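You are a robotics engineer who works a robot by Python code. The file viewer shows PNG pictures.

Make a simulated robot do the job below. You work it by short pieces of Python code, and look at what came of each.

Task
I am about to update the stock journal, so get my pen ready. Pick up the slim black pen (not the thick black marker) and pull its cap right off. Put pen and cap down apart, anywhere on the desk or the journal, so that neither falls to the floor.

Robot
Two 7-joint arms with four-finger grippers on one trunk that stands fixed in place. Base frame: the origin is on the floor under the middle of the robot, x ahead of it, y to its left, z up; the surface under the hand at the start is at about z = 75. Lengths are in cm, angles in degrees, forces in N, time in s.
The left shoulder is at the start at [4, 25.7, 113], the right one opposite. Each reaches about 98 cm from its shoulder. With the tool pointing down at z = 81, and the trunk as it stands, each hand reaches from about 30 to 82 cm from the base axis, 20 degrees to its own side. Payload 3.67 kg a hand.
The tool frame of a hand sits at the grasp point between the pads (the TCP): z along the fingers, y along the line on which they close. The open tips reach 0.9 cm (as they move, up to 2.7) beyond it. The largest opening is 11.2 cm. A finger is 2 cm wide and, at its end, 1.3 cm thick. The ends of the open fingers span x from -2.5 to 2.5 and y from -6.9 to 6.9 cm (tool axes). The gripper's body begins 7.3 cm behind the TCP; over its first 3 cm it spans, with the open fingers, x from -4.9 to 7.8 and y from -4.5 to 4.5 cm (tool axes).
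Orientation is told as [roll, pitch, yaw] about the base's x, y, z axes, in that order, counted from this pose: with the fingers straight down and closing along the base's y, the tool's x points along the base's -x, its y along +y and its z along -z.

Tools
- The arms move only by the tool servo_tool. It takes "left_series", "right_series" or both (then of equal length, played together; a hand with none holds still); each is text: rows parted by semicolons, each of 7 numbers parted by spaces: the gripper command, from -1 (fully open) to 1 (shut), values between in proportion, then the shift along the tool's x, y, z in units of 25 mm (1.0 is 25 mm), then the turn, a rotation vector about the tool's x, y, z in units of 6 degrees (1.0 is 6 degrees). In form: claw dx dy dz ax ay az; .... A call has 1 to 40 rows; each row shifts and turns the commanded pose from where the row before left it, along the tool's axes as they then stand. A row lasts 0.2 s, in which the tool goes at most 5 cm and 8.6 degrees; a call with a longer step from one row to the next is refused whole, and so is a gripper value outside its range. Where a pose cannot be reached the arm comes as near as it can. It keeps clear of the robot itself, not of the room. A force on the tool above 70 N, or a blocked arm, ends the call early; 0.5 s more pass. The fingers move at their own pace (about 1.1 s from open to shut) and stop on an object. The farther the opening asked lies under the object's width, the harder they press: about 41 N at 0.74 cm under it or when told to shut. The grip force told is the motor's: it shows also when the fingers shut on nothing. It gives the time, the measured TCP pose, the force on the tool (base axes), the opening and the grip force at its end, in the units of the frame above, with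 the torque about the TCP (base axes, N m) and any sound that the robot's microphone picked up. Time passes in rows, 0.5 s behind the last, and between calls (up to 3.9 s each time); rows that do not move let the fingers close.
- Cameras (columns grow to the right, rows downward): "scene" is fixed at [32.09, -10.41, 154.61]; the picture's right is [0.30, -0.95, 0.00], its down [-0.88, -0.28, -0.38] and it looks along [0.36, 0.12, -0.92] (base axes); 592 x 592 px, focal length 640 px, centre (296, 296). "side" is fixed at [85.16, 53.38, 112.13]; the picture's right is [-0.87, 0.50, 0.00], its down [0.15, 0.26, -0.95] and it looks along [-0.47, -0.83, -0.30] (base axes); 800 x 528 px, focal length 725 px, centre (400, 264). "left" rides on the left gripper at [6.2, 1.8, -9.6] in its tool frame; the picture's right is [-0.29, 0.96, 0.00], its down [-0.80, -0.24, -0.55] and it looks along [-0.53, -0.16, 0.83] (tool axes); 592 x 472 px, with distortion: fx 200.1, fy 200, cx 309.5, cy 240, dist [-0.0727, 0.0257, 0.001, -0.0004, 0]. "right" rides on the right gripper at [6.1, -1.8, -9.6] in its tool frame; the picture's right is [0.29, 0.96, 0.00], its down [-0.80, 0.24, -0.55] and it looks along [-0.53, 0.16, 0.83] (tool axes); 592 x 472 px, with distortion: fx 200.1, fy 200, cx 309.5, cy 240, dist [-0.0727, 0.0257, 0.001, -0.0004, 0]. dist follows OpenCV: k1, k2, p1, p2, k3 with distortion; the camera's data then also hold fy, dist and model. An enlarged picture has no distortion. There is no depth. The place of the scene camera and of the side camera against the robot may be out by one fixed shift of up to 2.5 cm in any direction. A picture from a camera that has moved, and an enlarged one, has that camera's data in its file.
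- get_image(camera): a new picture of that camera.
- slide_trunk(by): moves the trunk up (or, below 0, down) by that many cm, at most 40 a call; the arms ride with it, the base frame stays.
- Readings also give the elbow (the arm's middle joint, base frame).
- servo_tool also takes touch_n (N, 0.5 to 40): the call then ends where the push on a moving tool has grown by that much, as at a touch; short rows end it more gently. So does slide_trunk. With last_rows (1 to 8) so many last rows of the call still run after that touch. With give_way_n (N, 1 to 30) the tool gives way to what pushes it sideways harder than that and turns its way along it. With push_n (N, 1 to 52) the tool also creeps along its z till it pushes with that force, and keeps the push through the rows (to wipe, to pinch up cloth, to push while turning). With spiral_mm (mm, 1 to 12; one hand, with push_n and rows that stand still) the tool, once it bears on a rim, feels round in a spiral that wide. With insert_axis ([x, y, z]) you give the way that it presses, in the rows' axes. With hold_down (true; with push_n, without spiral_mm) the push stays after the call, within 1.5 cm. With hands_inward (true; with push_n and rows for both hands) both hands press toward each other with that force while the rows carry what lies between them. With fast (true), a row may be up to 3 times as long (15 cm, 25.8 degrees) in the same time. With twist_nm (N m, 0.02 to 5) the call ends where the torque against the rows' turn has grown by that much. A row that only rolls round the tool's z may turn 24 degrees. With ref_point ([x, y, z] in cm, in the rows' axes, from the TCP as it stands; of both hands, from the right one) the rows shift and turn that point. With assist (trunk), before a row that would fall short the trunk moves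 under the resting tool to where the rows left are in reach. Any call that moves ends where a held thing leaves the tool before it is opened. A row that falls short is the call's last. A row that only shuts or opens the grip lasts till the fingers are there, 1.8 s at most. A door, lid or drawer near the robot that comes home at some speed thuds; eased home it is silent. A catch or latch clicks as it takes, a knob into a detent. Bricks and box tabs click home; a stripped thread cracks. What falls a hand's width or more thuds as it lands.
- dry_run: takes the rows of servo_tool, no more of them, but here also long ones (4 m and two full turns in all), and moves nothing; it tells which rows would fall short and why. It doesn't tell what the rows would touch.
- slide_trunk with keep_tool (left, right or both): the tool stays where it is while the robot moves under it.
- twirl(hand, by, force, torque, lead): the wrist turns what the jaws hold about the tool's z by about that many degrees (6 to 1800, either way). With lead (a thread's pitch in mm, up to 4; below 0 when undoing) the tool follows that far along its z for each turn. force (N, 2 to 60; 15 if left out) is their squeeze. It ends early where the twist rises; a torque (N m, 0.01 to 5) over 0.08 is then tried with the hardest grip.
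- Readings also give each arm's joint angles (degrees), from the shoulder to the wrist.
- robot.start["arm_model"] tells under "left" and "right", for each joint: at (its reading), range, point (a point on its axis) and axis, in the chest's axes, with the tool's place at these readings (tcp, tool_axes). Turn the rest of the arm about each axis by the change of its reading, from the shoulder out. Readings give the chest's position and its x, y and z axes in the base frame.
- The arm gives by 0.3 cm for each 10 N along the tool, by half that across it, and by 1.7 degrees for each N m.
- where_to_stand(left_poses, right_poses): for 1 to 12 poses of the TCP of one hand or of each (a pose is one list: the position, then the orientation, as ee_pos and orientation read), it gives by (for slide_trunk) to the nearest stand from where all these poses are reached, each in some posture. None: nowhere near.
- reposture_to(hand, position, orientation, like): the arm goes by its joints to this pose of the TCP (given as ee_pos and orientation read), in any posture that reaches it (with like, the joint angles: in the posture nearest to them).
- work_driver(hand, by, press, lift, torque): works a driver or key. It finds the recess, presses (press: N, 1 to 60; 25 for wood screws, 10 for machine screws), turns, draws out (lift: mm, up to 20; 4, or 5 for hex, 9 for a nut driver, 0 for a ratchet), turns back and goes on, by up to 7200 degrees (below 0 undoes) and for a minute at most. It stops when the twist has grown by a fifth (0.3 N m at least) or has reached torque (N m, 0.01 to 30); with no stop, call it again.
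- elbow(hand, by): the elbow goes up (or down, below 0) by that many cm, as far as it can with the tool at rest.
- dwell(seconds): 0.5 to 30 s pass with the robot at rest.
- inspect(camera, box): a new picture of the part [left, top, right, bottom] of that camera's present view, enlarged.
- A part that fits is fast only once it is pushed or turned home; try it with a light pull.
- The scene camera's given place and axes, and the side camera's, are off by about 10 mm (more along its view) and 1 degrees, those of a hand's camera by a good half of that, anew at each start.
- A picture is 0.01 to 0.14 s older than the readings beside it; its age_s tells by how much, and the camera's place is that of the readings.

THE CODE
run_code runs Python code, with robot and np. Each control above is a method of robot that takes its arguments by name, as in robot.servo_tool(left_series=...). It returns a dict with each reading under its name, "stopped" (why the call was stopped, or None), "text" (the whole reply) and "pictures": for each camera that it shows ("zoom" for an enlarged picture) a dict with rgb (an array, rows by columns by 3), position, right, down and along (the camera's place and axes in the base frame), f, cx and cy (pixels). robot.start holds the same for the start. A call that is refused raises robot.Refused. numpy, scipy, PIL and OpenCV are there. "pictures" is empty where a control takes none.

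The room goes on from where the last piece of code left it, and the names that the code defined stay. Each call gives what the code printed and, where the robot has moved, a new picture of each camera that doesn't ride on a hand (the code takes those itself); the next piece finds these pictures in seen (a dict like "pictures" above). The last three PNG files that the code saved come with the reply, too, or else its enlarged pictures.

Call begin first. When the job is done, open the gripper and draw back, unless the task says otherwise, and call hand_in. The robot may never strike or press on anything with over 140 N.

Request:
begin()

```text
The code runs in /workdir/runs/start0.
time_s: 0.0
left_ee_pos: [51.06, 20.87, 99.84]
left_orientation: [0.0, 0.2, 0.0]
left_ft_force: [0.0, 0.2, 0.0]
left_wrist_torque: [0.03, -0.01, -0.01]
left_gripper_width: 11.19
left_finger_force: 0.0
left_joint angles: [68.5, 47.7, -51.8, 111.7, 83.8, -115.2, 57.8]
left_elbow: [28.58, 49.76, 105.52]
right_ee_pos: [57.04, -28.23, 94.88]
right_orientation: [0.0, 0.1, 0.0]
right_ft_force: [0.1, -0.3, 0.2]
right_wrist_torque: [0.01, 0.0, -0.04]
right_gripper_width: 11.2
right_finger_force: 0.0
right_joint angles: [64.3, 51.0, -51.6, 101.3, -103.1, 110.0, -137.4]
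right_elbow: [26.56, -51.37, 104.21]
trunk travel left (down, up): [-25.0, 26.4]
chest position: [0.49, -0.02, 112.86]
chest axes: [[1.0, -0.0002, -0.0047], [0.0002, 1.0, 0.0002], [0.0047, -0.0002, 1.0]]
at 0 s; pictures: scene, side
```

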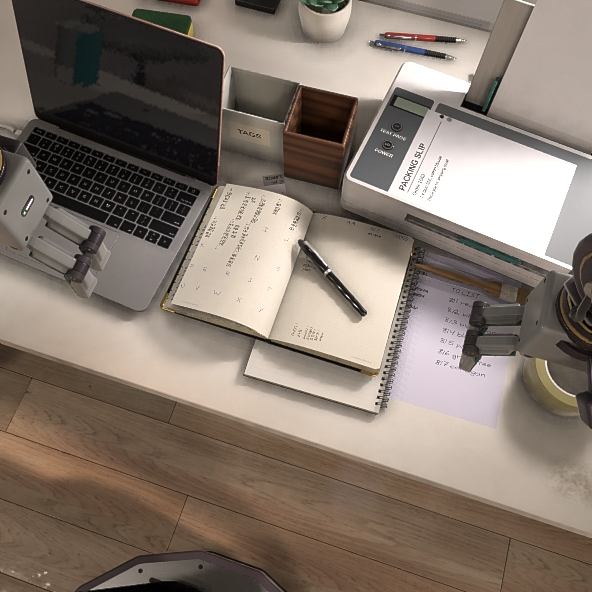

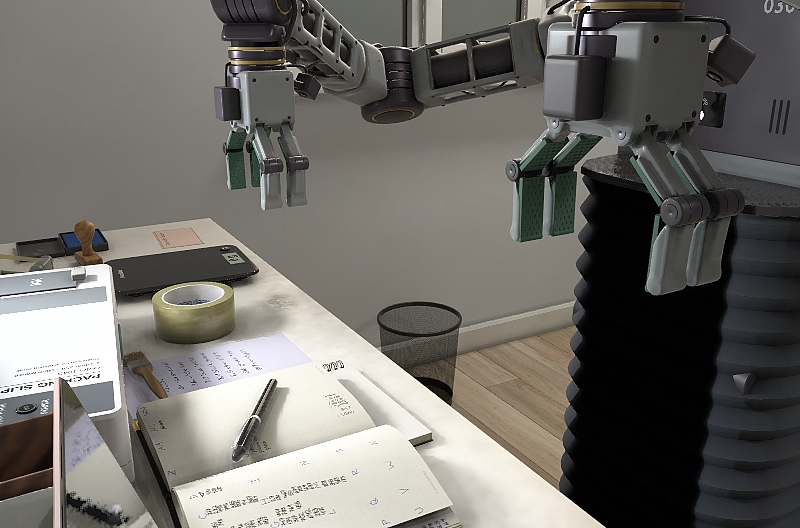

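```python
import numpy as np
from PIL import Image
print(robot.start.keys())
for k,v in robot.start['pictures'].items():
    print(k,{a:b for a,b in v.items() if a!='rgb'})
print(robot.start['arm_model'])
z1=robot.inspect(camera='scene',box=[280,220,390,330])
z2=robot.inspect(camera='side',box=[200,360,320,480])
Image.fromarray(z1['pictures']['zoom']['rgb']).save('z1.png')
Image.fromarray(z2['pictures']['zoom']['rgb']).save('z2.png')
l=robot.get_image(camera='left'); r=robot.get_image(camera='right')
Image.fromarray(np.hstack([l['pictures']['left']['rgb'],r['pictures']['right']['rgb']])).save('hands.png')
print({a:b for a,b in z1['pictures']['zoom'].items() if a!='rgb'})
print({a:b for a,b in l['pictures']['left'].items() if a!='rgb'})
print(l['text'])
```

```text
dict_keys(['stopped', 'text', 'time_s', 'left_ee_pos', 'left_orientation', 'left_ft_force', 'left_wrist_torque', 'left_gripper_width', 'left_finger_force', 'left_joint angles', 'left_elbow', 'right_ee_pos', 'right_orientation', 'right_ft_force', 'right_wrist_torque', 'right_gripper_width', 'right_finger_force', 'right_joint angles', 'right_elbow', 'trunk travel left (down, up)', 'chest position', 'chest axes', 'pictures', 'arm_model'])
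scene {'position': array([ 32.09, -10.41, 154.61]), 'right': array([ 0.3032, -0.9529,  0.    ]), 'down': array([-0.8809, -0.2803, -0.3814]), 'along': array([ 0.3634,  0.1156, -0.9244]), 'f': 640.5, 'cx': 296.0, 'cy': 296.0, 'age_s': 0.079}
right {'position': array([ 50.9 , -30.07, 104.54]), 'right': array([-0.2882,  0.9576, -0.002 ]), 'down': array([0.7968, 0.2409, 0.5542]), 'along': array([ 0.5311,  0.1582, -0.8324]), 'f': 200.1, 'cx': 309.5, 'cy': 240.0, 'fy': 200.0, 'dist': array([-0.0727,  0.0257,  0.001 , -0.0004,  0.    ]), 'model': 'radial', 'age_s': 0.034}
left {'position': array([ 45.01,  22.8 , 109.43]), 'right': array([2.885e-01, 9.574e-01, 9.000e-04]), 'down': array([ 0.7973, -0.2408,  0.5534]), 'along': array([ 0.5301, -0.1589, -0.8329]), 'f': 200.1, 'cx': 309.5, 'cy': 240.0, 'fy': 200.0, 'dist': array([-0.0727,  0.0257,  0.001 , -0.0004,  0.    ]), 'model': 'radial', 'age_s': 0.026}
side {'position': array([ 85.16,  53.38, 112.13]), 'right': array([-0.8682,  0.4962,  0.    ]), 'down': array([ 0.1508,  0.2638, -0.9527]), 'along': array([-0.4728, -0.8271, -0.3039]), 'f': 725.3, 'cx': 400.0, 'cy': 264.0, 'age_s': 0.101}
{'left': {'at': [68.47, 47.67, -51.78, 111.74, 83.76, -115.25, 57.78], 'range': [[-66.0, 170.0], [-23.0, 147.0], [-147.0, 147.0], [2.0, 144.0], [-164.0, 164.0], [-115.0, 115.0], [-172.0, 172.0]], 'point': [[3.47, 18.13, 0.1], [3.47, 25.68, 0.1], [10.09, 33.47, -2.47], [28.0, 49.95, -7.3], [36.93, 41.76, -2.09], [49.93, 20.97, 9.6], [49.98, 20.97, 4.1]], 'axis': [[0.0, -1.0, 0.0002], [0.3626, 0.0002, 0.932], [-0.6275, -0.7393, 0.2443], [0.1414, -0.4168, -0.898], [-0.4787, 0.7652, -0.4305], [-0.846, -0.5331, -0.0068], [-0.0082, 0.0001, 1.0]], 'slides': [False, False, False, False, False, False, False], 'tcp': [50.11, 20.97, -12.54], 'tool_axes':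 [[-1.0, 0.0, -0.0082], [0.0, 1.0, -0.0001], [0.0082, -0.0001, -1.0]]}, 'right': {'at': [64.31, 50.97, -51.56, 101.27, -103.07, 109.99, -137.45], 'range': [[-66.0, 170.0], [-23.0, 147.0], [-147.0, 147.0], [2.0, 144.0], [-164.0, 164.0], [-115.0, 115.0], [-172.0, 172.0]], 'point': [[3.47, -18.08, 0.11], [3.47, -25.63, 0.11], [9.47, -33.82, -2.73], [26.1, -51.34, -8.41], [37.23, -45.36, -4.63], [55.97, -28.09, 4.8], [56.01, -28.1, -0.7]], 'axis': [[0.0, -1.0, 0.0002], [-0.4292, -0.0002, -0.9032], [0.5687, -0.7769, -0.2701], [-0.1, -0.3912, 0.9148], [0.6895, 0.6357, 0.3472], [-0.6762, 0.7367, -0.006], [0.0083, -0.0005, -1.0]], 'slides': [False, False, False, False, False, False, False], 'tcp': [56.15, -28.11, -17.35], 'tool_axes': [[-1.0, 0.0001, -0.0083], [0.0001, 1.0, -0.0005], [0.0083, -0.0005, -1.0]]}}
{'position': array([ 32.09, -10.41, 154.61]), 'right': array([ 0.3032, -0.9529,  0.    ]), 'down': array([-0.8809, -0.2803, -0.3814]), 'along': array([ 0.3634,  0.1156, -0.9244]), 'f': 3447.0, 'cx': 86.1, 'cy': 409.0, 'age_s': 0.079}
{'position': array([ 45.01,  22.8 , 109.43]), 'right': array([2.885e-01, 9.574e-01, 9.000e-04]), 'down': array([ 0.7973, -0.2408,  0.5534]), 'along': array([ 0.5301, -0.1589, -0.8329]), 'f': 200.1, 'cx': 309.5, 'cy': 240.0, 'fy': 200.0, 'dist': array([-0.0727,  0.0257,  0.001 , -0.0004,  0.    ]), 'model': 'radial', 'age_s': 0.026}
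taken
at 0 s; pictures: z1.png, z2.png, hands.png
```

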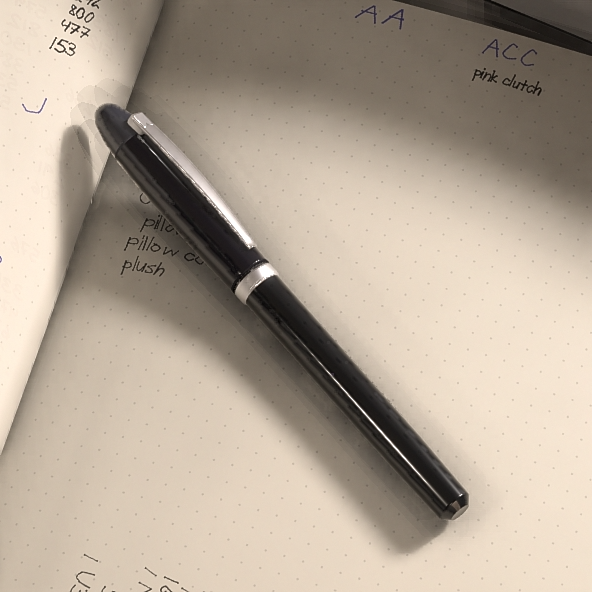

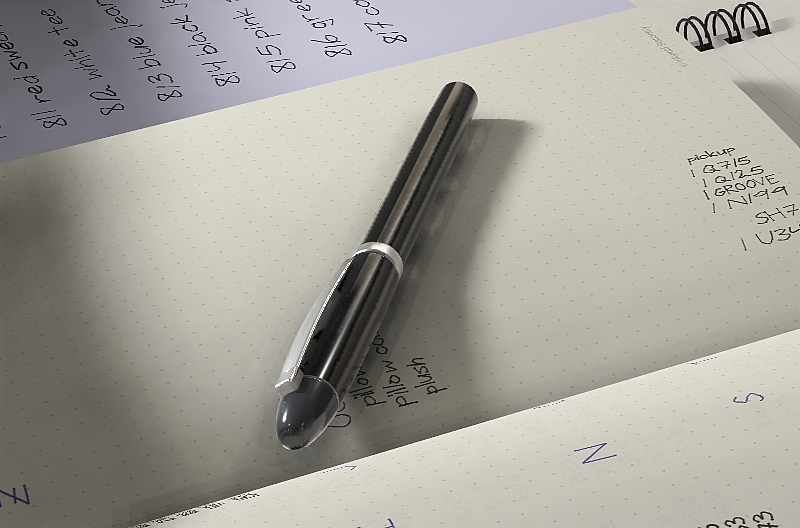

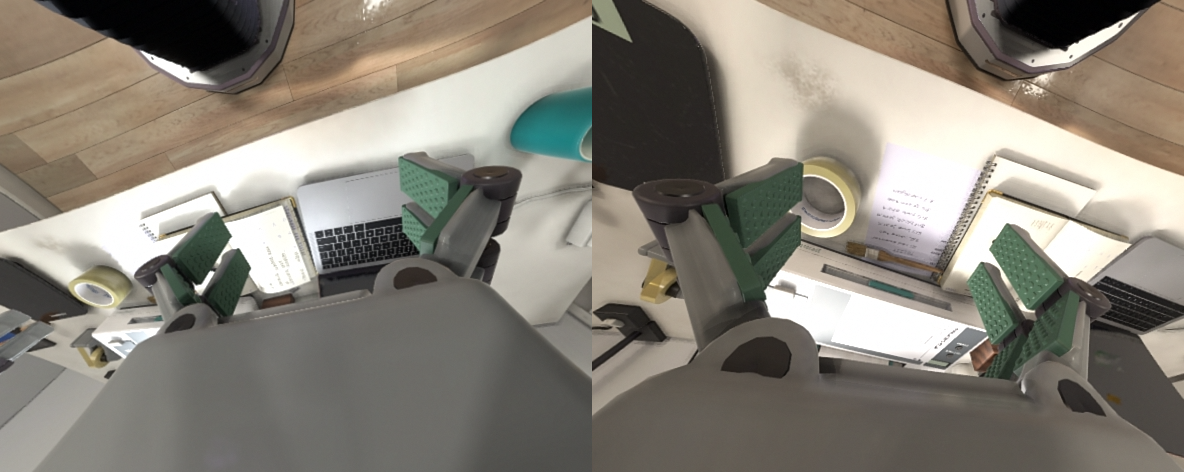

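```python
import cv2
from scipy.spatial.transform import Rotation as Rot
def ray(p,u,v):
    if 'dist' in p and p['dist'] is not None:
        K=np.array([[p['f'],0,p['cx']],[0,p.get('fy',p['f']),p['cy']],[0,0,1]])
        xy=cv2.undistortPoints(np.array([[[u,v]]],float),K,np.array(p['dist'],float))[0,0]
    else:
        xy=((u-p['cx'])/p['f'],(v-p['cy'])/p['f'])
    d=np.array(p['along'])+xy[0]*np.array(p['right'])+xy[1]*np.array(p['down'])
    return np.array(p['position'],float),d/np.linalg.norm(d)
def tri(*rs):
    A=np.zeros((3,3));b=np.zeros(3)
    for o,d in rs:
        M=np.eye(3)-np.outer(d,d);A+=M;b+=M@o
    x=np.linalg.solve(A,b)
    return x,[round(float(np.linalg.norm(np.cross(x-o,d))),2) for o,d in rs]
def onz(p,u,v,z):
    o,d=ray(p,u,v);return o+d*(z-o[2])/d[2]
def proj(p,X):
    q=np.array(X,float)-np.array(p['position']);c=np.array([q@p['right'],q@p['down'],q@p['along']])
    if 'dist' in p and p['dist'] is not None:
        K=np.array([[p['f'],0,p['cx']],[0,p.get('fy',p['f']),p['cy']],[0,0,1]])
        return cv2.projectPoints(c[None],np.zeros(3),np.zeros(3),K,np.array(p['dist'],float))[0].ravel()
    return np.array([p['cx']+p['f']*c[0]/c[2],p['cy']+p['f']*c[1]/c[2]])
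np.set_printoptions(precision=2,suppress=True)
a=z1['pictures']['zoom'];b=z2['pictures']['zoom']
print('cap tip',tri(ray(a,102,107),ray(b,293,442)))
print('ring',tri(ray(a,255,282),ray(b,379,262)))
print('end',tri(ray(a,456,510),ray(b,461,92)))
s=robot.start['pictures']
Image.fromarray(s['scene']['rgb']).resize((1184,1184),Image.LANCZOS).save('s.png')
z3=robot.inspect(camera='scene',box=[100,0,500,200])
Image.fromarray(z3['pictures']['zoom']['rgb']).save('z3.png')
z4=robot.inspect(camera='side',box=[0,200,330,420])
Image.fromarray(z4['pictures']['zoom']['rgb']).save('z4.png')
```

```text
cap tip (array([70.55,  1.09, 77.99]), [0.46, 0.46])
ring (array([67.03, -3.99, 78.29]), [0.52, 0.52])
end (array([ 62.83, -10.26,  78.36]), [0.6, 0.6])
at 0 s; pictures: s.png, z3.png, z4.png
```

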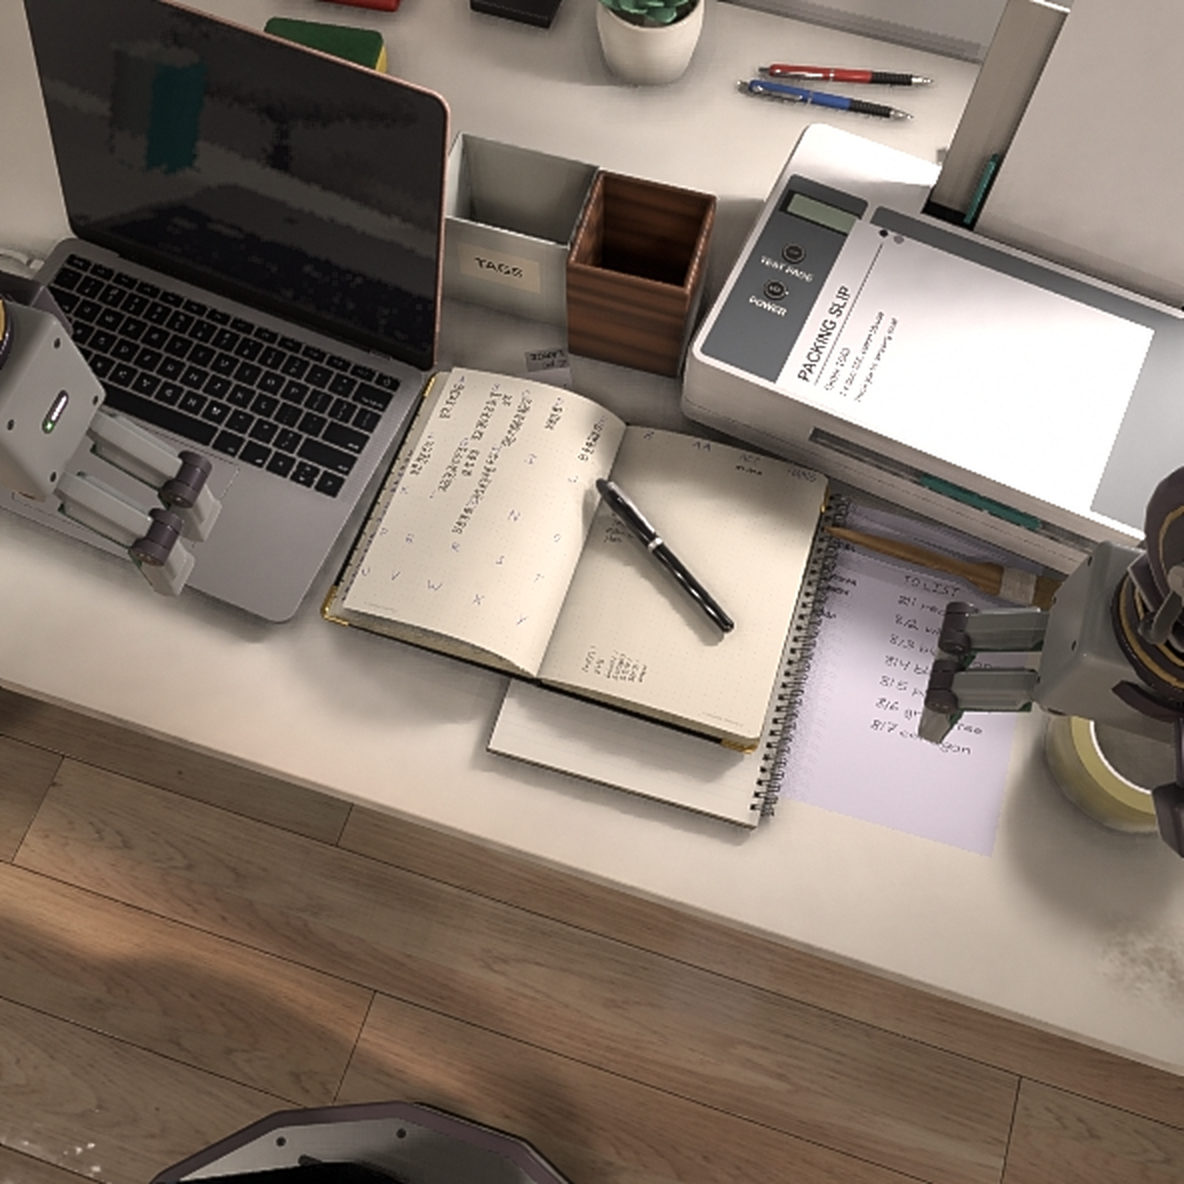

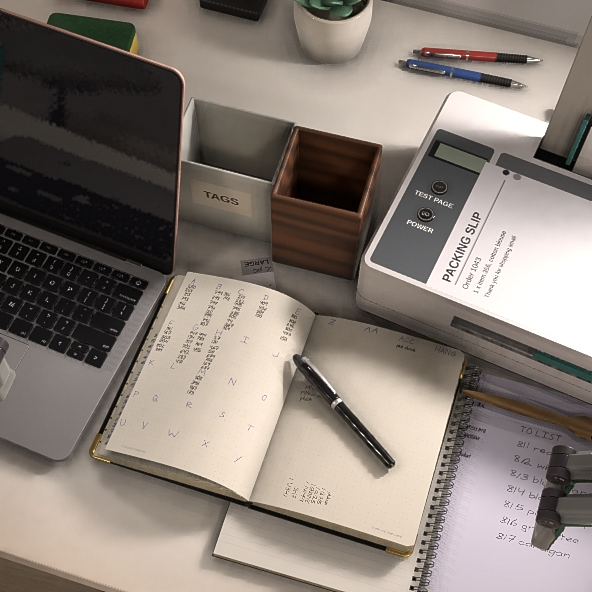

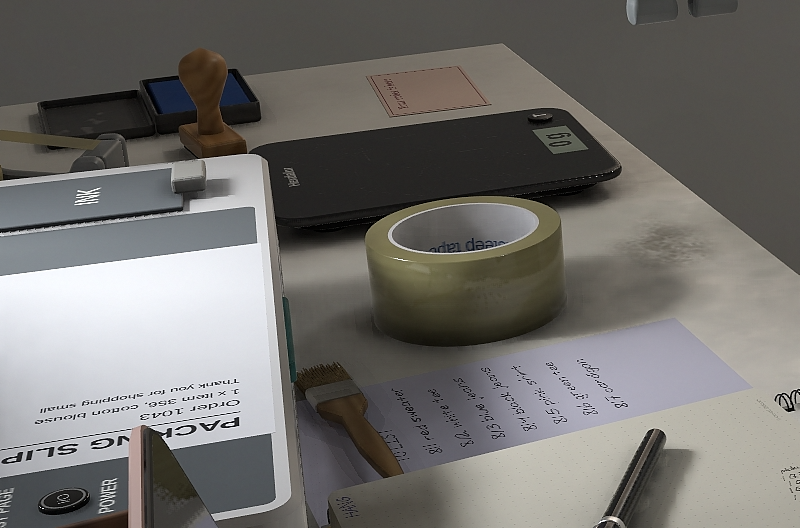

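```python
R0=np.diag([-1.,1,-1])
def Rof(o): return Rot.from_euler('xyz',o,degrees=True).as_matrix()@R0
def oof(R): return Rot.from_matrix(R@R0.T).as_euler('xyz',degrees=True)
ST={}
def upd(r):
    for k,v in r.items():
        if k not in('pictures','text'): ST[k]=v
    return r
upd(robot.start)
def pose(h): return np.array(ST[h+'_ee_pos'],float),Rof(ST[h+'_orientation'])
def rows(p0,R_0,p1,R_1,g,step=2.5,astep=6.,n=None):
    rv=Rot.from_matrix(R_0.T@R_1).as_rotvec()
    if n is None: n=max(1,int(np.ceil(np.linalg.norm(p1-p0)/step)),int(np.ceil(np.degrees(np.linalg.norm(rv))/astep)))
    out=[];R=R_0.copy();d=(np.array(p1)-p0)/n
    for i in range(n):
        out.append([g,*(R.T@d/2.5),*(np.degrees(rv)/n/6)])
        R=R@Rot.from_rotvec(rv/n).as_matrix()
    return out
def txt(rs): return '; '.join(' '.join('%.4f'%x for x in r) for r in rs)
def path(h,wps,g,**k):
    p,R=pose(h);out=[]
    for q,o in wps:
        R1=o if np.ndim(o)==2 else Rof(o);q=np.array(q,float)
        out+=rows(p,R,q,R1,g,**k);p,R=q,R1
    return out
def show(r,hs=('left','right')):
    print('t',r.get('time_s'),'stopped',r.get('stopped'))
    for h in hs:
        print(h,r[h+'_ee_pos'],r[h+'_orientation'],'F',r[h+'_ft_force'],'T',r[h+'_wrist_torque'],'w',r[h+'_gripper_width'],'gf',r[h+'_finger_force'],'J',r[h+'_joint angles'],'el',r[h+'_elbow'])
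    for l in r['text'].split('\n'):
        if not l.startswith(('left_','right_','time_s','chest','trunk travel')): print('  >',l)
def dry(h,wps,g=0):
    r=robot.dry_run(**{h+'_series':txt(path(h,wps,g,step=5,astep=8))});print(r['text']);return r
dry('right',[([62,-11,92],[0,0,56]),([64.5,-7.8,79],[0,0,56]),([64.5,-7.8,90],[0,0,56]),([60,-4,95],[0,0,90])])
dry('left',[([58,10,97],[0,0,-90])])
dry('left',[([58,10,97],[-40,0,0])])
dry('left',[([58,10,97],oof(Rot.from_euler('x',-35,degrees=True).as_matrix()@Rof([0,0,-90])))])
```

```text
right hand would fall short: row 7, 8, 9, 10, 11, 15, 16, 17, 18, 19 (row 7: joint 7 at its end (1 is at the shoulder); short by 1.1 cm and 4.0 degrees; another posture of the arm reaches the last pose; with assist the robot looks for a place from which the rows are in reach)
every row is in reach
every row is in reach
every row is in reach
at 0 s; pictures: scene, side
```

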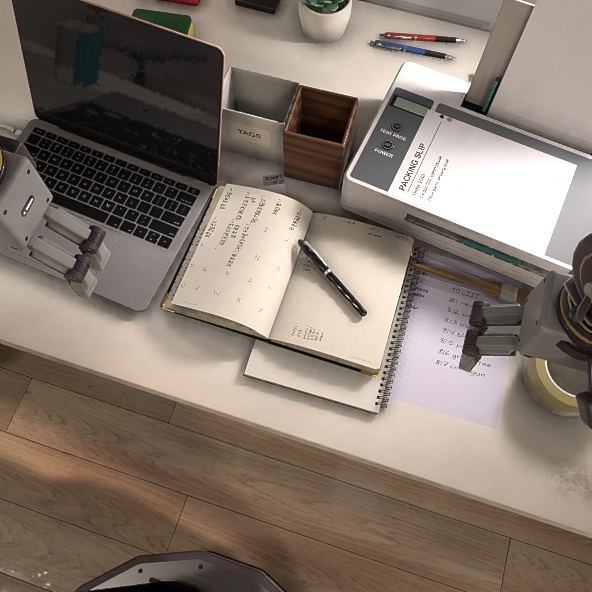

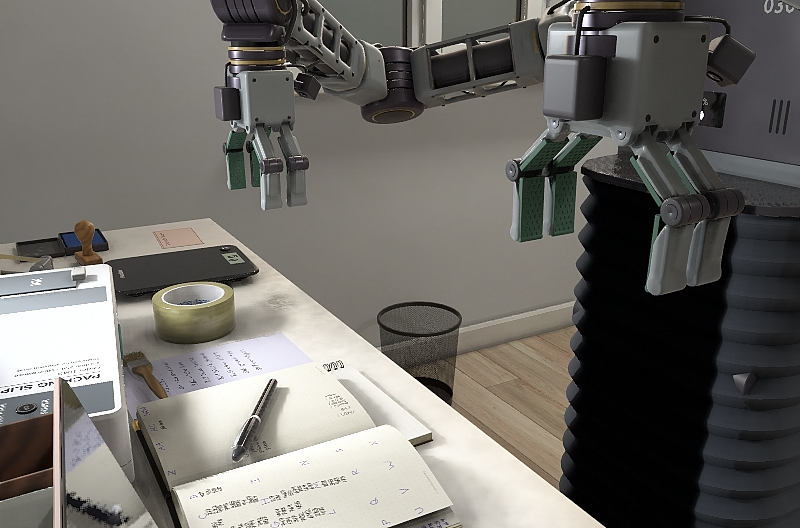

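```python
from scipy.optimize import least_squares
AM=robot.start['arm_model']
def fk(h,q,full=False):
    m=AM[h];T=np.eye(4);pts=[]
    for i in range(7):
        p=np.array(m['point'][i]);ax=np.array(m['axis'][i]);ax=ax/np.linalg.norm(ax)
        pts.append(T[:3,:3]@p+T[:3,3])
        Ri=Rot.from_rotvec(ax*np.radians(q[i]-m['at'][i])).as_matrix()
        Ti=np.eye(4);Ti[:3,:3]=Ri;Ti[:3,3]=p-Ri@p;T=T@Ti
    C=np.array(ST['chest axes']).T;c=np.array(ST['chest position'])
    p=C@(T[:3,:3]@np.array(m['tcp'])+T[:3,3])+c;R=C@T[:3,:3]@np.array(m['tool_axes']).T
    if full: return p,R,[C@x+c for x in pts]
    return p,R
def ik(h,p,R,q0,w=0.01):
    rg=np.array(AM[h]['range'])
    def f(q):
        a,B=fk(h,q);return np.r_[a-p,np.degrees(Rot.from_matrix(B@R.T).as_rotvec())*.5,w*(q-q0)]
    s=least_squares(f,np.clip(q0,rg[:,0]+1,rg[:,1]-1),bounds=(rg[:,0],rg[:,1]))
    return s.x,np.abs(s.fun[:6]).max()
print(fk('right',ST['right_joint angles']))
q0=np.array([64,51,-51,101,77,-110,43.])
for p,o in [([60,-14,95],[0,0,56]),([64.5,-7.8,79],[0,0,56]),([60,-4,92],[0,0,90]),([58,-4,95],oof(Rot.from_euler('x',20,degrees=True).as_matrix()@Rof([0,0,90])))]:
    q,e=ik('right',np.array(p),Rof(o),q0);print(p,o,q,e,fk('right',q,True)[2][3])
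q0=np.array(ST['left_joint angles'])
for p,o in [([58,4,97],oof(Rot.from_euler('x',-20,degrees=True).as_matrix()@Rof([0,0,-90]))),([58,10,80],[0,0,-90])]:
    q,e=ik('left',np.array(p),Rof(o),q0);print(p,o,q,e,fk('left',q,True)[2][3])
# joint-space path of a flip
qa=np.array(ST['right_joint angles']);qb,e=ik('right',np.array([55,-22,100.]),Rof([0,0,56]),np.array([64,51,-51,101,77,-110,43.]))
print(qb,e)
for t in np.linspace(0,1,9):
    p,R=fk('right',qa+(qb-qa)*t);print(round(t,2),p,R[:,2])
```

```text
(array([ 56.53, -28.16,  95.21]), array([[-1.,  0.,  0.],
       [ 0.,  1., -0.],
       [-0., -0., -1.]]))
[60, -14, 95] [0, 0, 56] [  72.24   32.42  -60.83   90.94   74.53 -108.98   -3.93] 0.010910010579543439 [ 34.13 -42.12 104.95]
[64.5, -7.8, 79] [0, 0, 56] [ 65.84  20.9  -69.83  73.29  65.29 -93.42  -8.37] 0.01910518891799029 [ 35.36 -35.36 100.09]
[60, -4, 92] [0, 0, 90] [  74.08   20.96  -67.25   84.4    73.02 -104.75  -31.74] 0.01783558428513743 [ 36.88 -35.45 104.86]
[58, -4, 95] [  0. -20.  90.] [ 65.99  28.99 -55.42  94.36  80.64 -95.78 -32.38] 0.016798120702972725 [ 33.96 -40.36 101.59]
[58, 4, 97] [  0. -20. -90.] [ 68.54  29.06 -55.89  94.07  82.66 -96.54 -31.54] 0.019892306401496907 [ 34.43  40.38 102.92]
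[58, 10, 80] [0, 0, -90] [ 65.89  31.6  -73.61  91.21  69.66 -93.42 -33.91] 0.01833894188634854 [ 33.15  41.43 100.89]
[  70.76   44.98  -53.54  102.92   80.91 -114.59   -4.4 ] 0.009479713825083181
0.0 [ 56.53 -28.16  95.21] [ 0. -0. -1.]
0.12 [ 57.86 -14.35 100.08] [ 0.07  0.59 -0.81]
0.25 [ 59.21  -5.79 111.5 ] [ 0.14  0.94 -0.32]
0.38 [ 63.5   -5.34 123.17] [0.34 0.92 0.18]
0.5 [ 70.48 -10.69 128.2 ] [0.66 0.65 0.38]
0.62 [ 76.24 -16.83 123.86] [0.93 0.34 0.16]
0.75 [ 75.99 -20.11 113.34] [ 0.93  0.15 -0.34]
0.88 [ 67.84 -20.76 103.45] [ 0.57  0.09 -0.82]
1.0 [ 54.99 -22.   100.  ] [ 0. -0. -1.]
at 0 s; pictures: none, as the robot has not moved
```

```python
try:
    r=upd(robot.reposture_to(hand='right',position=[55,-22,100],orientation=[0,0,56],like=[70.8,45,-53.5,103,81,-113,-4.4]));show(r)
except robot.Refused as e: print('refused',e)
```

```text
t 10.0 stopped None
left [51.05, 20.88, 99.83] [0.0, 0.2, 0.0] F [-0.5, -0.1, 0.1] T [0.0, -0.02, 0.01] w 11.19 gf 0.1 J [68.6, 47.6, -51.7, 111.7, 83.9, -115.4, 57.8] el [28.32, 49.65, 105.41]
right [55.1, -21.94, 100.01] [0.1, -0.1, 56.0] F [-0.8, 0.3, 0.5] T [-0.02, -0.01, 0.01] w 11.2 gf 0.0 J [78.5, 48.6, -62.8, 103.8, 86.8, -109.5, -3.2] el [29.12, -50.23, 109.18]
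at 10 s; pictures: scene, side
```

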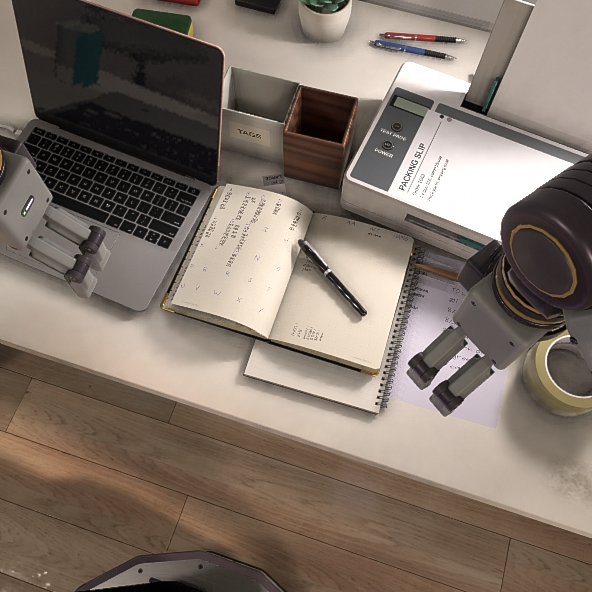

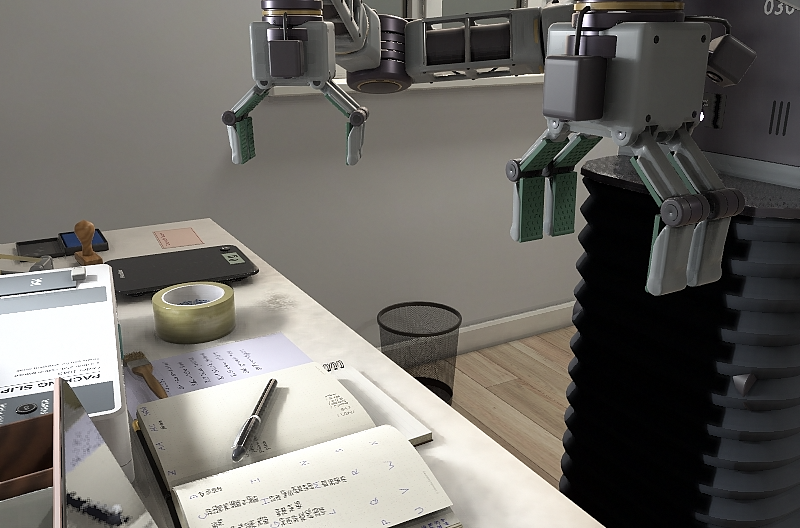

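```python
G={'left':-1,'right':-1}
def go(h,wps,g=None,quiet=False,step=2.5,astep=6.,hold=0,**kw):
    if g is not None: G[h]=g
    rs=path(h,wps,G[h],step=step,astep=astep)+[[G[h],0,0,0,0,0,0]]*hold
    r=upd(robot.servo_tool(**{h+'_series':txt(rs)},**kw))
    if not quiet or r['stopped']: show(r,(h,))
    return r
def cam(c): return robot.get_image(camera=c)['pictures'][c]
def zoom(c,box): return robot.inspect(camera=c,box=[int(x) for x in box])['pictures']['zoom']
def save(n,*ps):
    H=max(p['rgb'].shape[0] for p in ps)
    Image.fromarray(np.hstack([np.pad(p['rgb'],((0,H-p['rgb'].shape[0]),(0,0),(0,0))) for p in ps])).save(n)
PEN=[np.array([70.55,1.09,78]),np.array([67.03,-3.99,78.3]),np.array([62.83,-10.26,78.4])]
def zpen(c,pts=None,m=30):
    p=cam(c);uv=np.array([proj(p,X) for X in (pts or PEN)]);cen=(uv.min(0)+uv.max(0))/2;hs=(uv.max(0)-uv.min(0)).max()/2+m
    return p,zoom(c,[max(0,cen[0]-hs),max(0,cen[1]-hs),min(p['rgb'].shape[1],cen[0]+hs),min(p['rgb'].shape[0],cen[1]+hs)])
V=[]
for i,pt in enumerate([[63,-10,88],[68,-2.5,87],[66,-8.8,86]]):
    go('right',[(pt,[0,0,56])],hold=2)
    p,z=zpen('right');V.append((p,z));save(f'v{i}.png',p,z)
```

```text
t 12.5 stopped None
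right [62.87, -10.02, 88.01] [-0.1, 0.2, 55.9] F [0.8, -0.1, -0.1] T [-0.01, 0.02, -0.02] w 11.2 gf 0.0 J [76.9, 28.5, -75.4, 83.5, 77.1, -96.8, -3.3] el [35.68, -39.94, 106.32]
  > right joints allow a turn about the tool's z of: [180.0, -160.0]
t 13.9 stopped None
right [67.88, -2.56, 87.01] [0.1, -0.1, 56.0] F [0.2, -0.1, 0.7] T [-0.01, -0.03, 0.0] w 11.2 gf 0.1 J [78.6, 12.6, -75.9, 62.8, 74.8, -94.7, -7.8] el [38.34, -30.14, 106.92]
  > right joints allow a turn about the tool's z of: [180.0, -160.0]
t 15.0 stopped None
right [66.29, -8.85, 85.99] [0.1, 0.0, 56.0] F [0.1, -0.8, 0.2] T [0.01, 0.0, 0.0] w 11.2 gf 0.1 J [77.2, 23.4, -76.5, 73.8, 76.3, -94.3, -7.5] el [36.92, -36.77, 106.26]
  > right joints allow a turn about the tool's z of: [180.0, -160.0]
at 15 s; pictures: scene, side, v0.png, v1.png, v2.png
```

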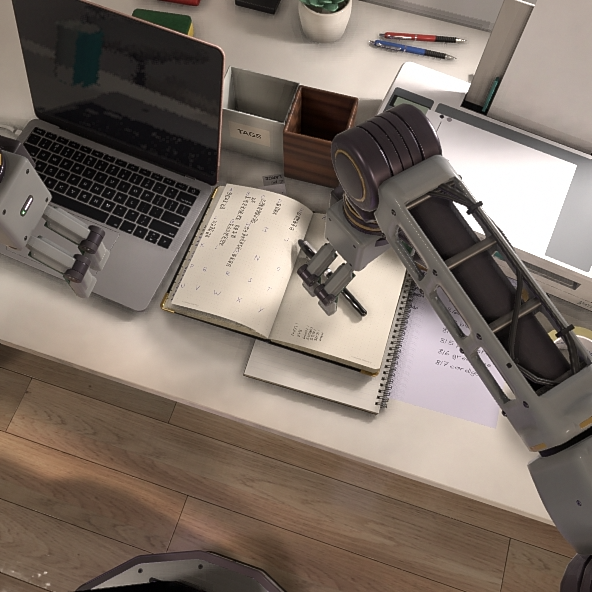

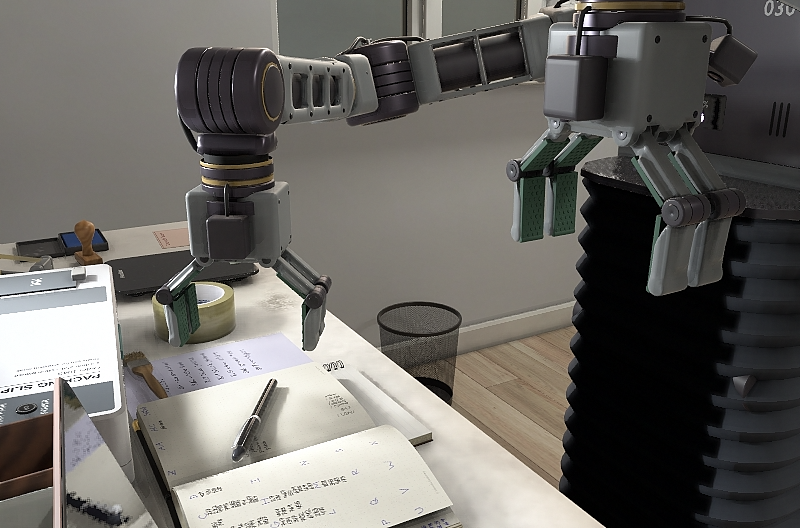

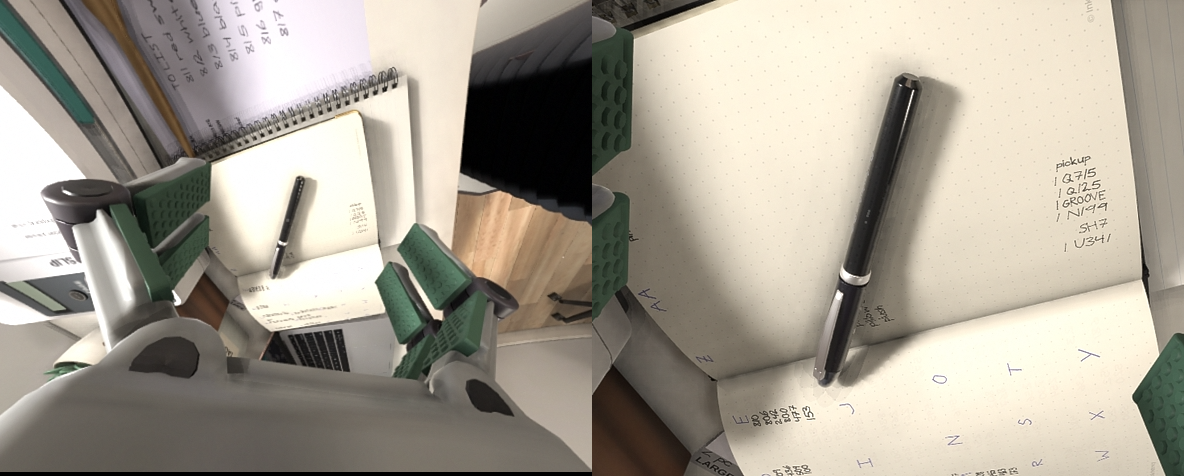

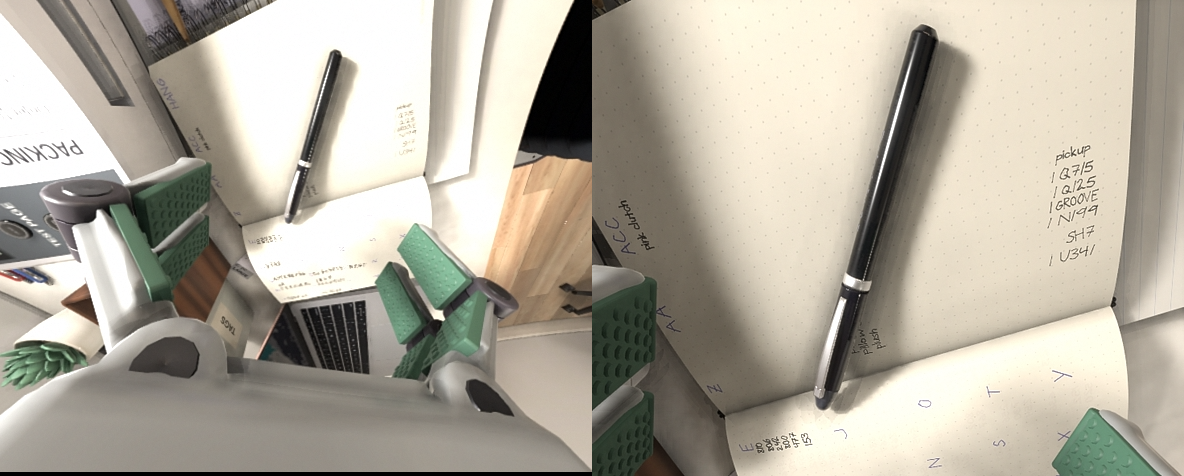

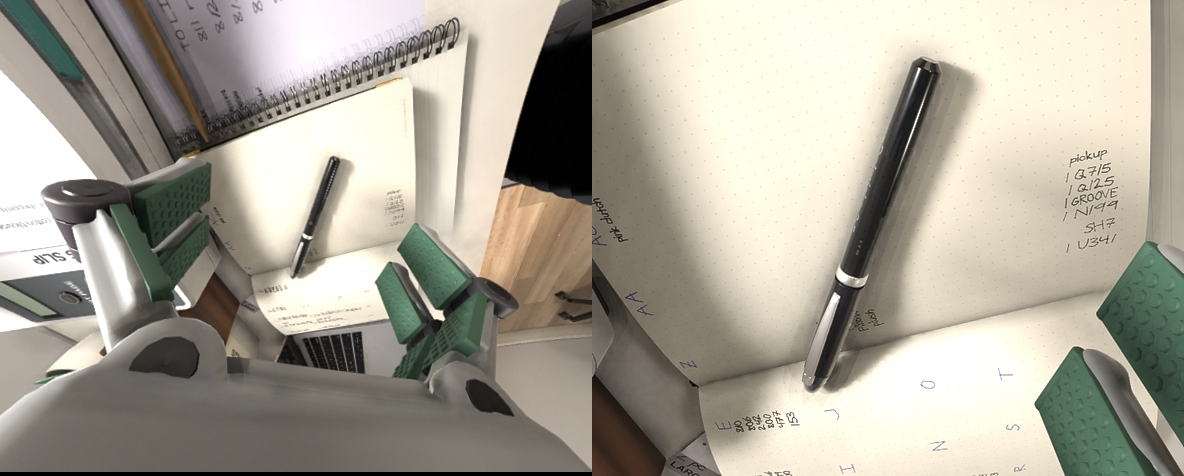

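```python
F={'end':[(316,79),(334,30),(335,63)],'ring':[(263,278),(264,285),(258,281)],'tip':[(232,385),(230,407),(218,390)],
'O':[(348,379),(332,404),(336,384)],'pickup':[(482,161),(481,152),(496,155)],'U341':[(496,243),(484,256),(499,241)],'gutter_near':[(551,281),(521,305),None],'gutter_far':[(126,380),(133,415),(107,386)]}
for k,uv in F.items():
    print(k,tri(*[ray(V[i][1],*u) for i,u in enumerate(uv) if u]))
```

```text
end (array([ 63.29, -11.32,  79.21]), [0.1, 0.09, 0.07])
ring (array([67.59, -4.88, 79.08]), [0.06, 0.07, 0.04])
tip (array([70.94,  0.04, 78.84]), [0.09, 0.09, 0.07])
O (array([66.18,  1.53, 78.47]), [0.1, 0.07, 0.09])
pickup (array([58.85, -6.8 , 78.41]), [0.09, 0.1, 0.08])
U341 (array([58.83, -3.17, 78.07]), [0.15, 0.21, 0.16])
gutter_near (array([57.04, -0.38, 77.67]), [0.08, 0.08])
gutter_far (array([76.56, -0.15, 77.02]), [0.07, 0.03, 0.05])
at 15 s; pictures: none, as the robot has not moved
```

```python
E=np.array([63.29,-11.32,79.1]);TIP=np.array([70.94,0.04,78.9]);RING=np.array([67.59,-4.88,79.05])
PEN=[TIP,RING,E]
u=(TIP-E)/np.linalg.norm(TIP-E);yaw=np.degrees(np.arctan2(u[1],u[0]));print(u,yaw,np.linalg.norm(TIP-E))
gp=E+u*2.9;print(gp)
go('right',[([gp[0],gp[1],84],[0,0,yaw])],g=0.375,hold=5)
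p=cam('right');z=zoom('right',[200,130,420,350]);save('a.png',p,z)
zs=zoom('side',[170,280,370,480]);save('b.png',zs)
zc=zoom('scene',[270,200,400,330]);save('c.png',zc)
```

```text
[ 0.56  0.83 -0.01] 56.0430646329614 13.697156639244511
[64.91 -8.91 79.06]
t 16.3 stopped None
right [64.89, -8.89, 83.88] [0.0, 0.1, 56.1] F [0.1, -0.7, -0.2] T [-0.01, 0.0, -0.05] w 3.51 gf 0.1 J [75.2, 24.9, -77.0, 76.9, 75.3, -93.3, -5.9] el [36.46, -37.6, 104.89]
  > right joints allow a turn about the tool's z of: [180.0, -160.0]
at 16 s; pictures: scene, side, a.png, b.png, c.png
```

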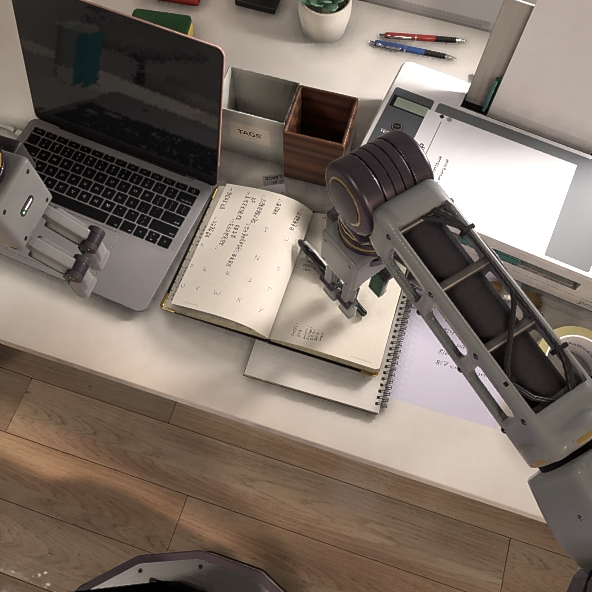

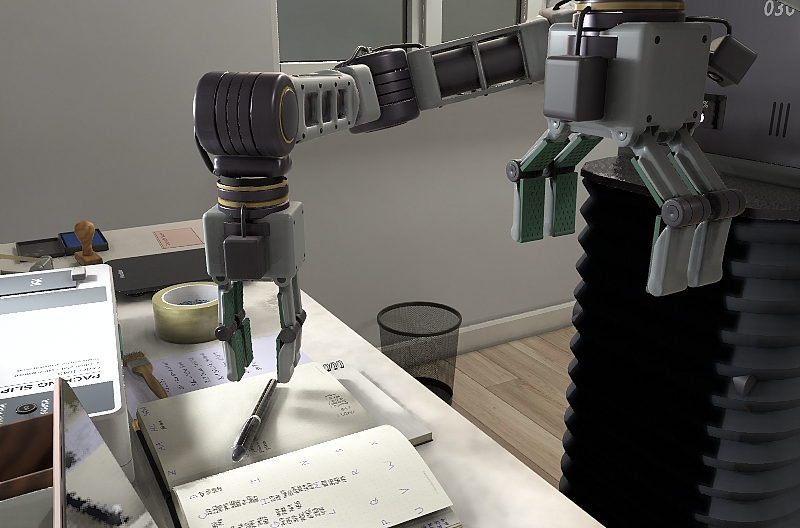

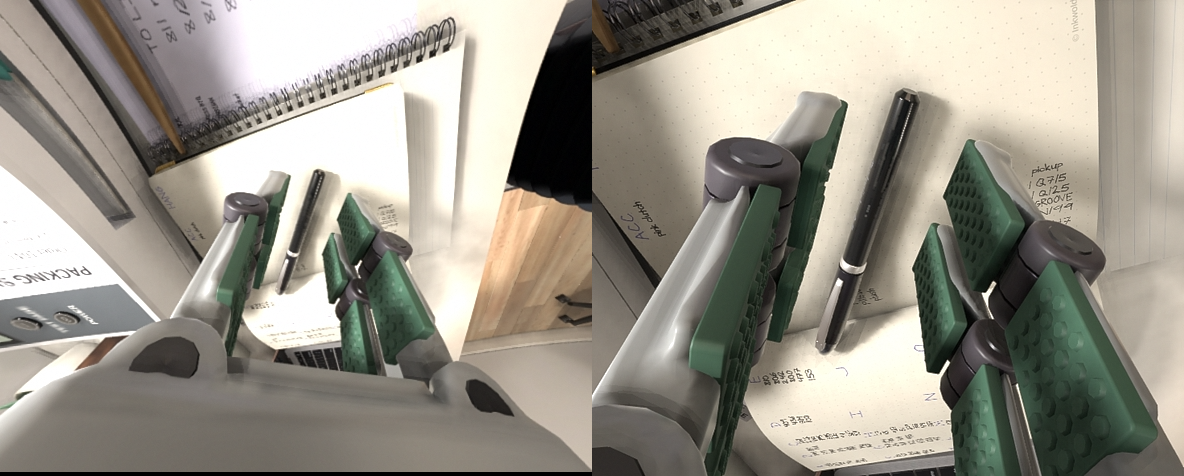

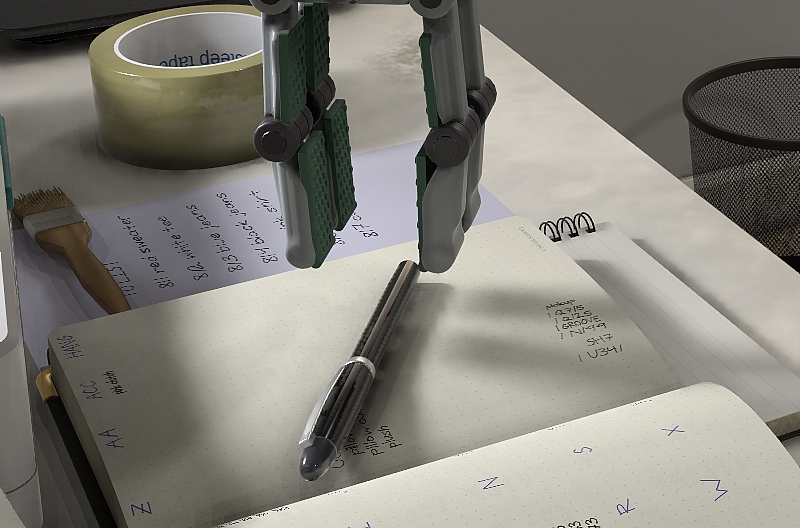

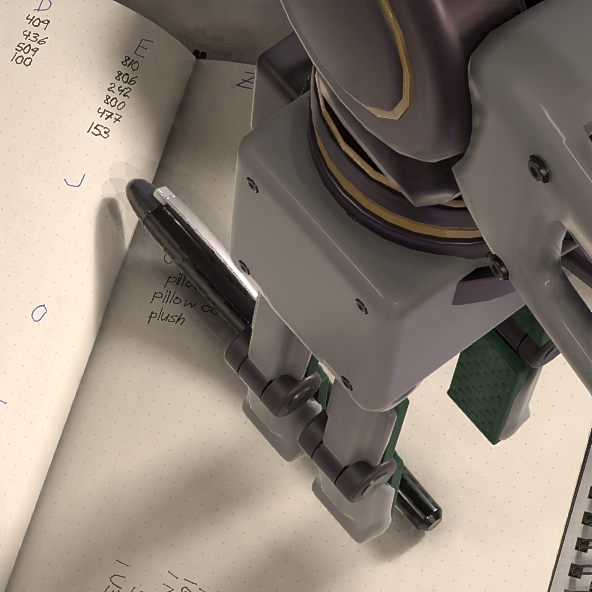

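```python
P,R=pose('right')
def totool(h,X):
    P,R=pose(h);return R.T@(np.array(X)-P)
def fromtool(h,x):
    P,R=pose(h);return P+R@np.array(x,float)
for t,obs in [((2.5,-1.75,2.6),(255,102)),((2.5,1.75,2.6),(377,140)),((-2.5,1.75,2.6),(321,270)),((-0.5,1.75,2.6),(339,224))]:
    X=fromtool('right',t);print(t,proj(z,X),obs,totool('right',onz(z,*obs,X[2])))
for k,obs,X in [('end',(315,95),E),('ring',(261,269),RING),('tip',(231,351),TIP)]:
    print(k,proj(z,X),obs,totool('right',onz(z,*obs,X[2])))
```

```text
(2.5, -1.75, 2.6) [257.16 103.15] (255, 102) [ 2.51 -1.82  2.6 ]
(2.5, 1.75, 2.6) [368.35 136.53] (377, 140) [2.47 2.05 2.6 ]
(-2.5, 1.75, 2.6) [316.62 261.98] (321, 270) [-2.81  2.03  2.6 ]
(-0.5, 1.75, 2.6) [335.02 217.37] (339, 224) [-0.71  1.97  2.6 ]
end [314.41  88.17] (315, 95) [2.69 0.06 4.78]
ring [259.27 263.33] (261, 269) [-5.12  0.14  4.82]
tip [230.64 350.01] (231, 351) [-10.86  -0.01   4.96]
at 16 s; pictures: none, as the robot has not moved
```

```python
gp=E+u*3.0
go('right',[([gp[0],gp[1],82.3],[0,0,yaw])],step=1,hold=2)
r=go('right',[([gp[0],gp[1],80.3],[0,0,yaw])],step=0.1,touch_n=2.5)
p=cam('right');z=zoom('right',[200,130,420,350]);save('a.png',p,z)
zs=zoom('side',[190,330,340,480]);save('b.png',zs)
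```

```text
t 17.2 stopped None
right [64.95, -8.67, 82.34] [-0.2, -0.1, 56.0] F [0.6, -0.4, 0.4] T [0.0, -0.01, 0.02] w 3.51 gf 0.0 J [74.2, 24.5, -77.4, 76.4, 74.2, -91.9, -6.0] el [36.27, -37.47, 104.35]
  > right joints allow a turn about the tool's z of: [180.0, -160.0]
t 21.6 stopped stopped in row 19 (right hand): the force on the tool changed by as much as was asked; the commanded pose now lies on the row's line, as far along as the tool got
right [64.75, -8.78, 80.86] [-0.2, -0.1, 56.0] F [0.2, -0.9, 0.6] T [-0.01, -0.01, 0.01] w 3.51 gf 0.1 J [72.9, 24.7, -77.7, 76.2, 73.4, -90.7, -6.3] el [35.91, -37.2, 103.44]
  > right joints allow a turn about the tool's z of: [200.0, -160.0]
  > stopped in row 19 (right hand): the force on the tool changed by as much as was asked; the commanded pose now lies on the row's line, as far along as the tool got
at 22 s; pictures: scene, side, a.png, b.png
```

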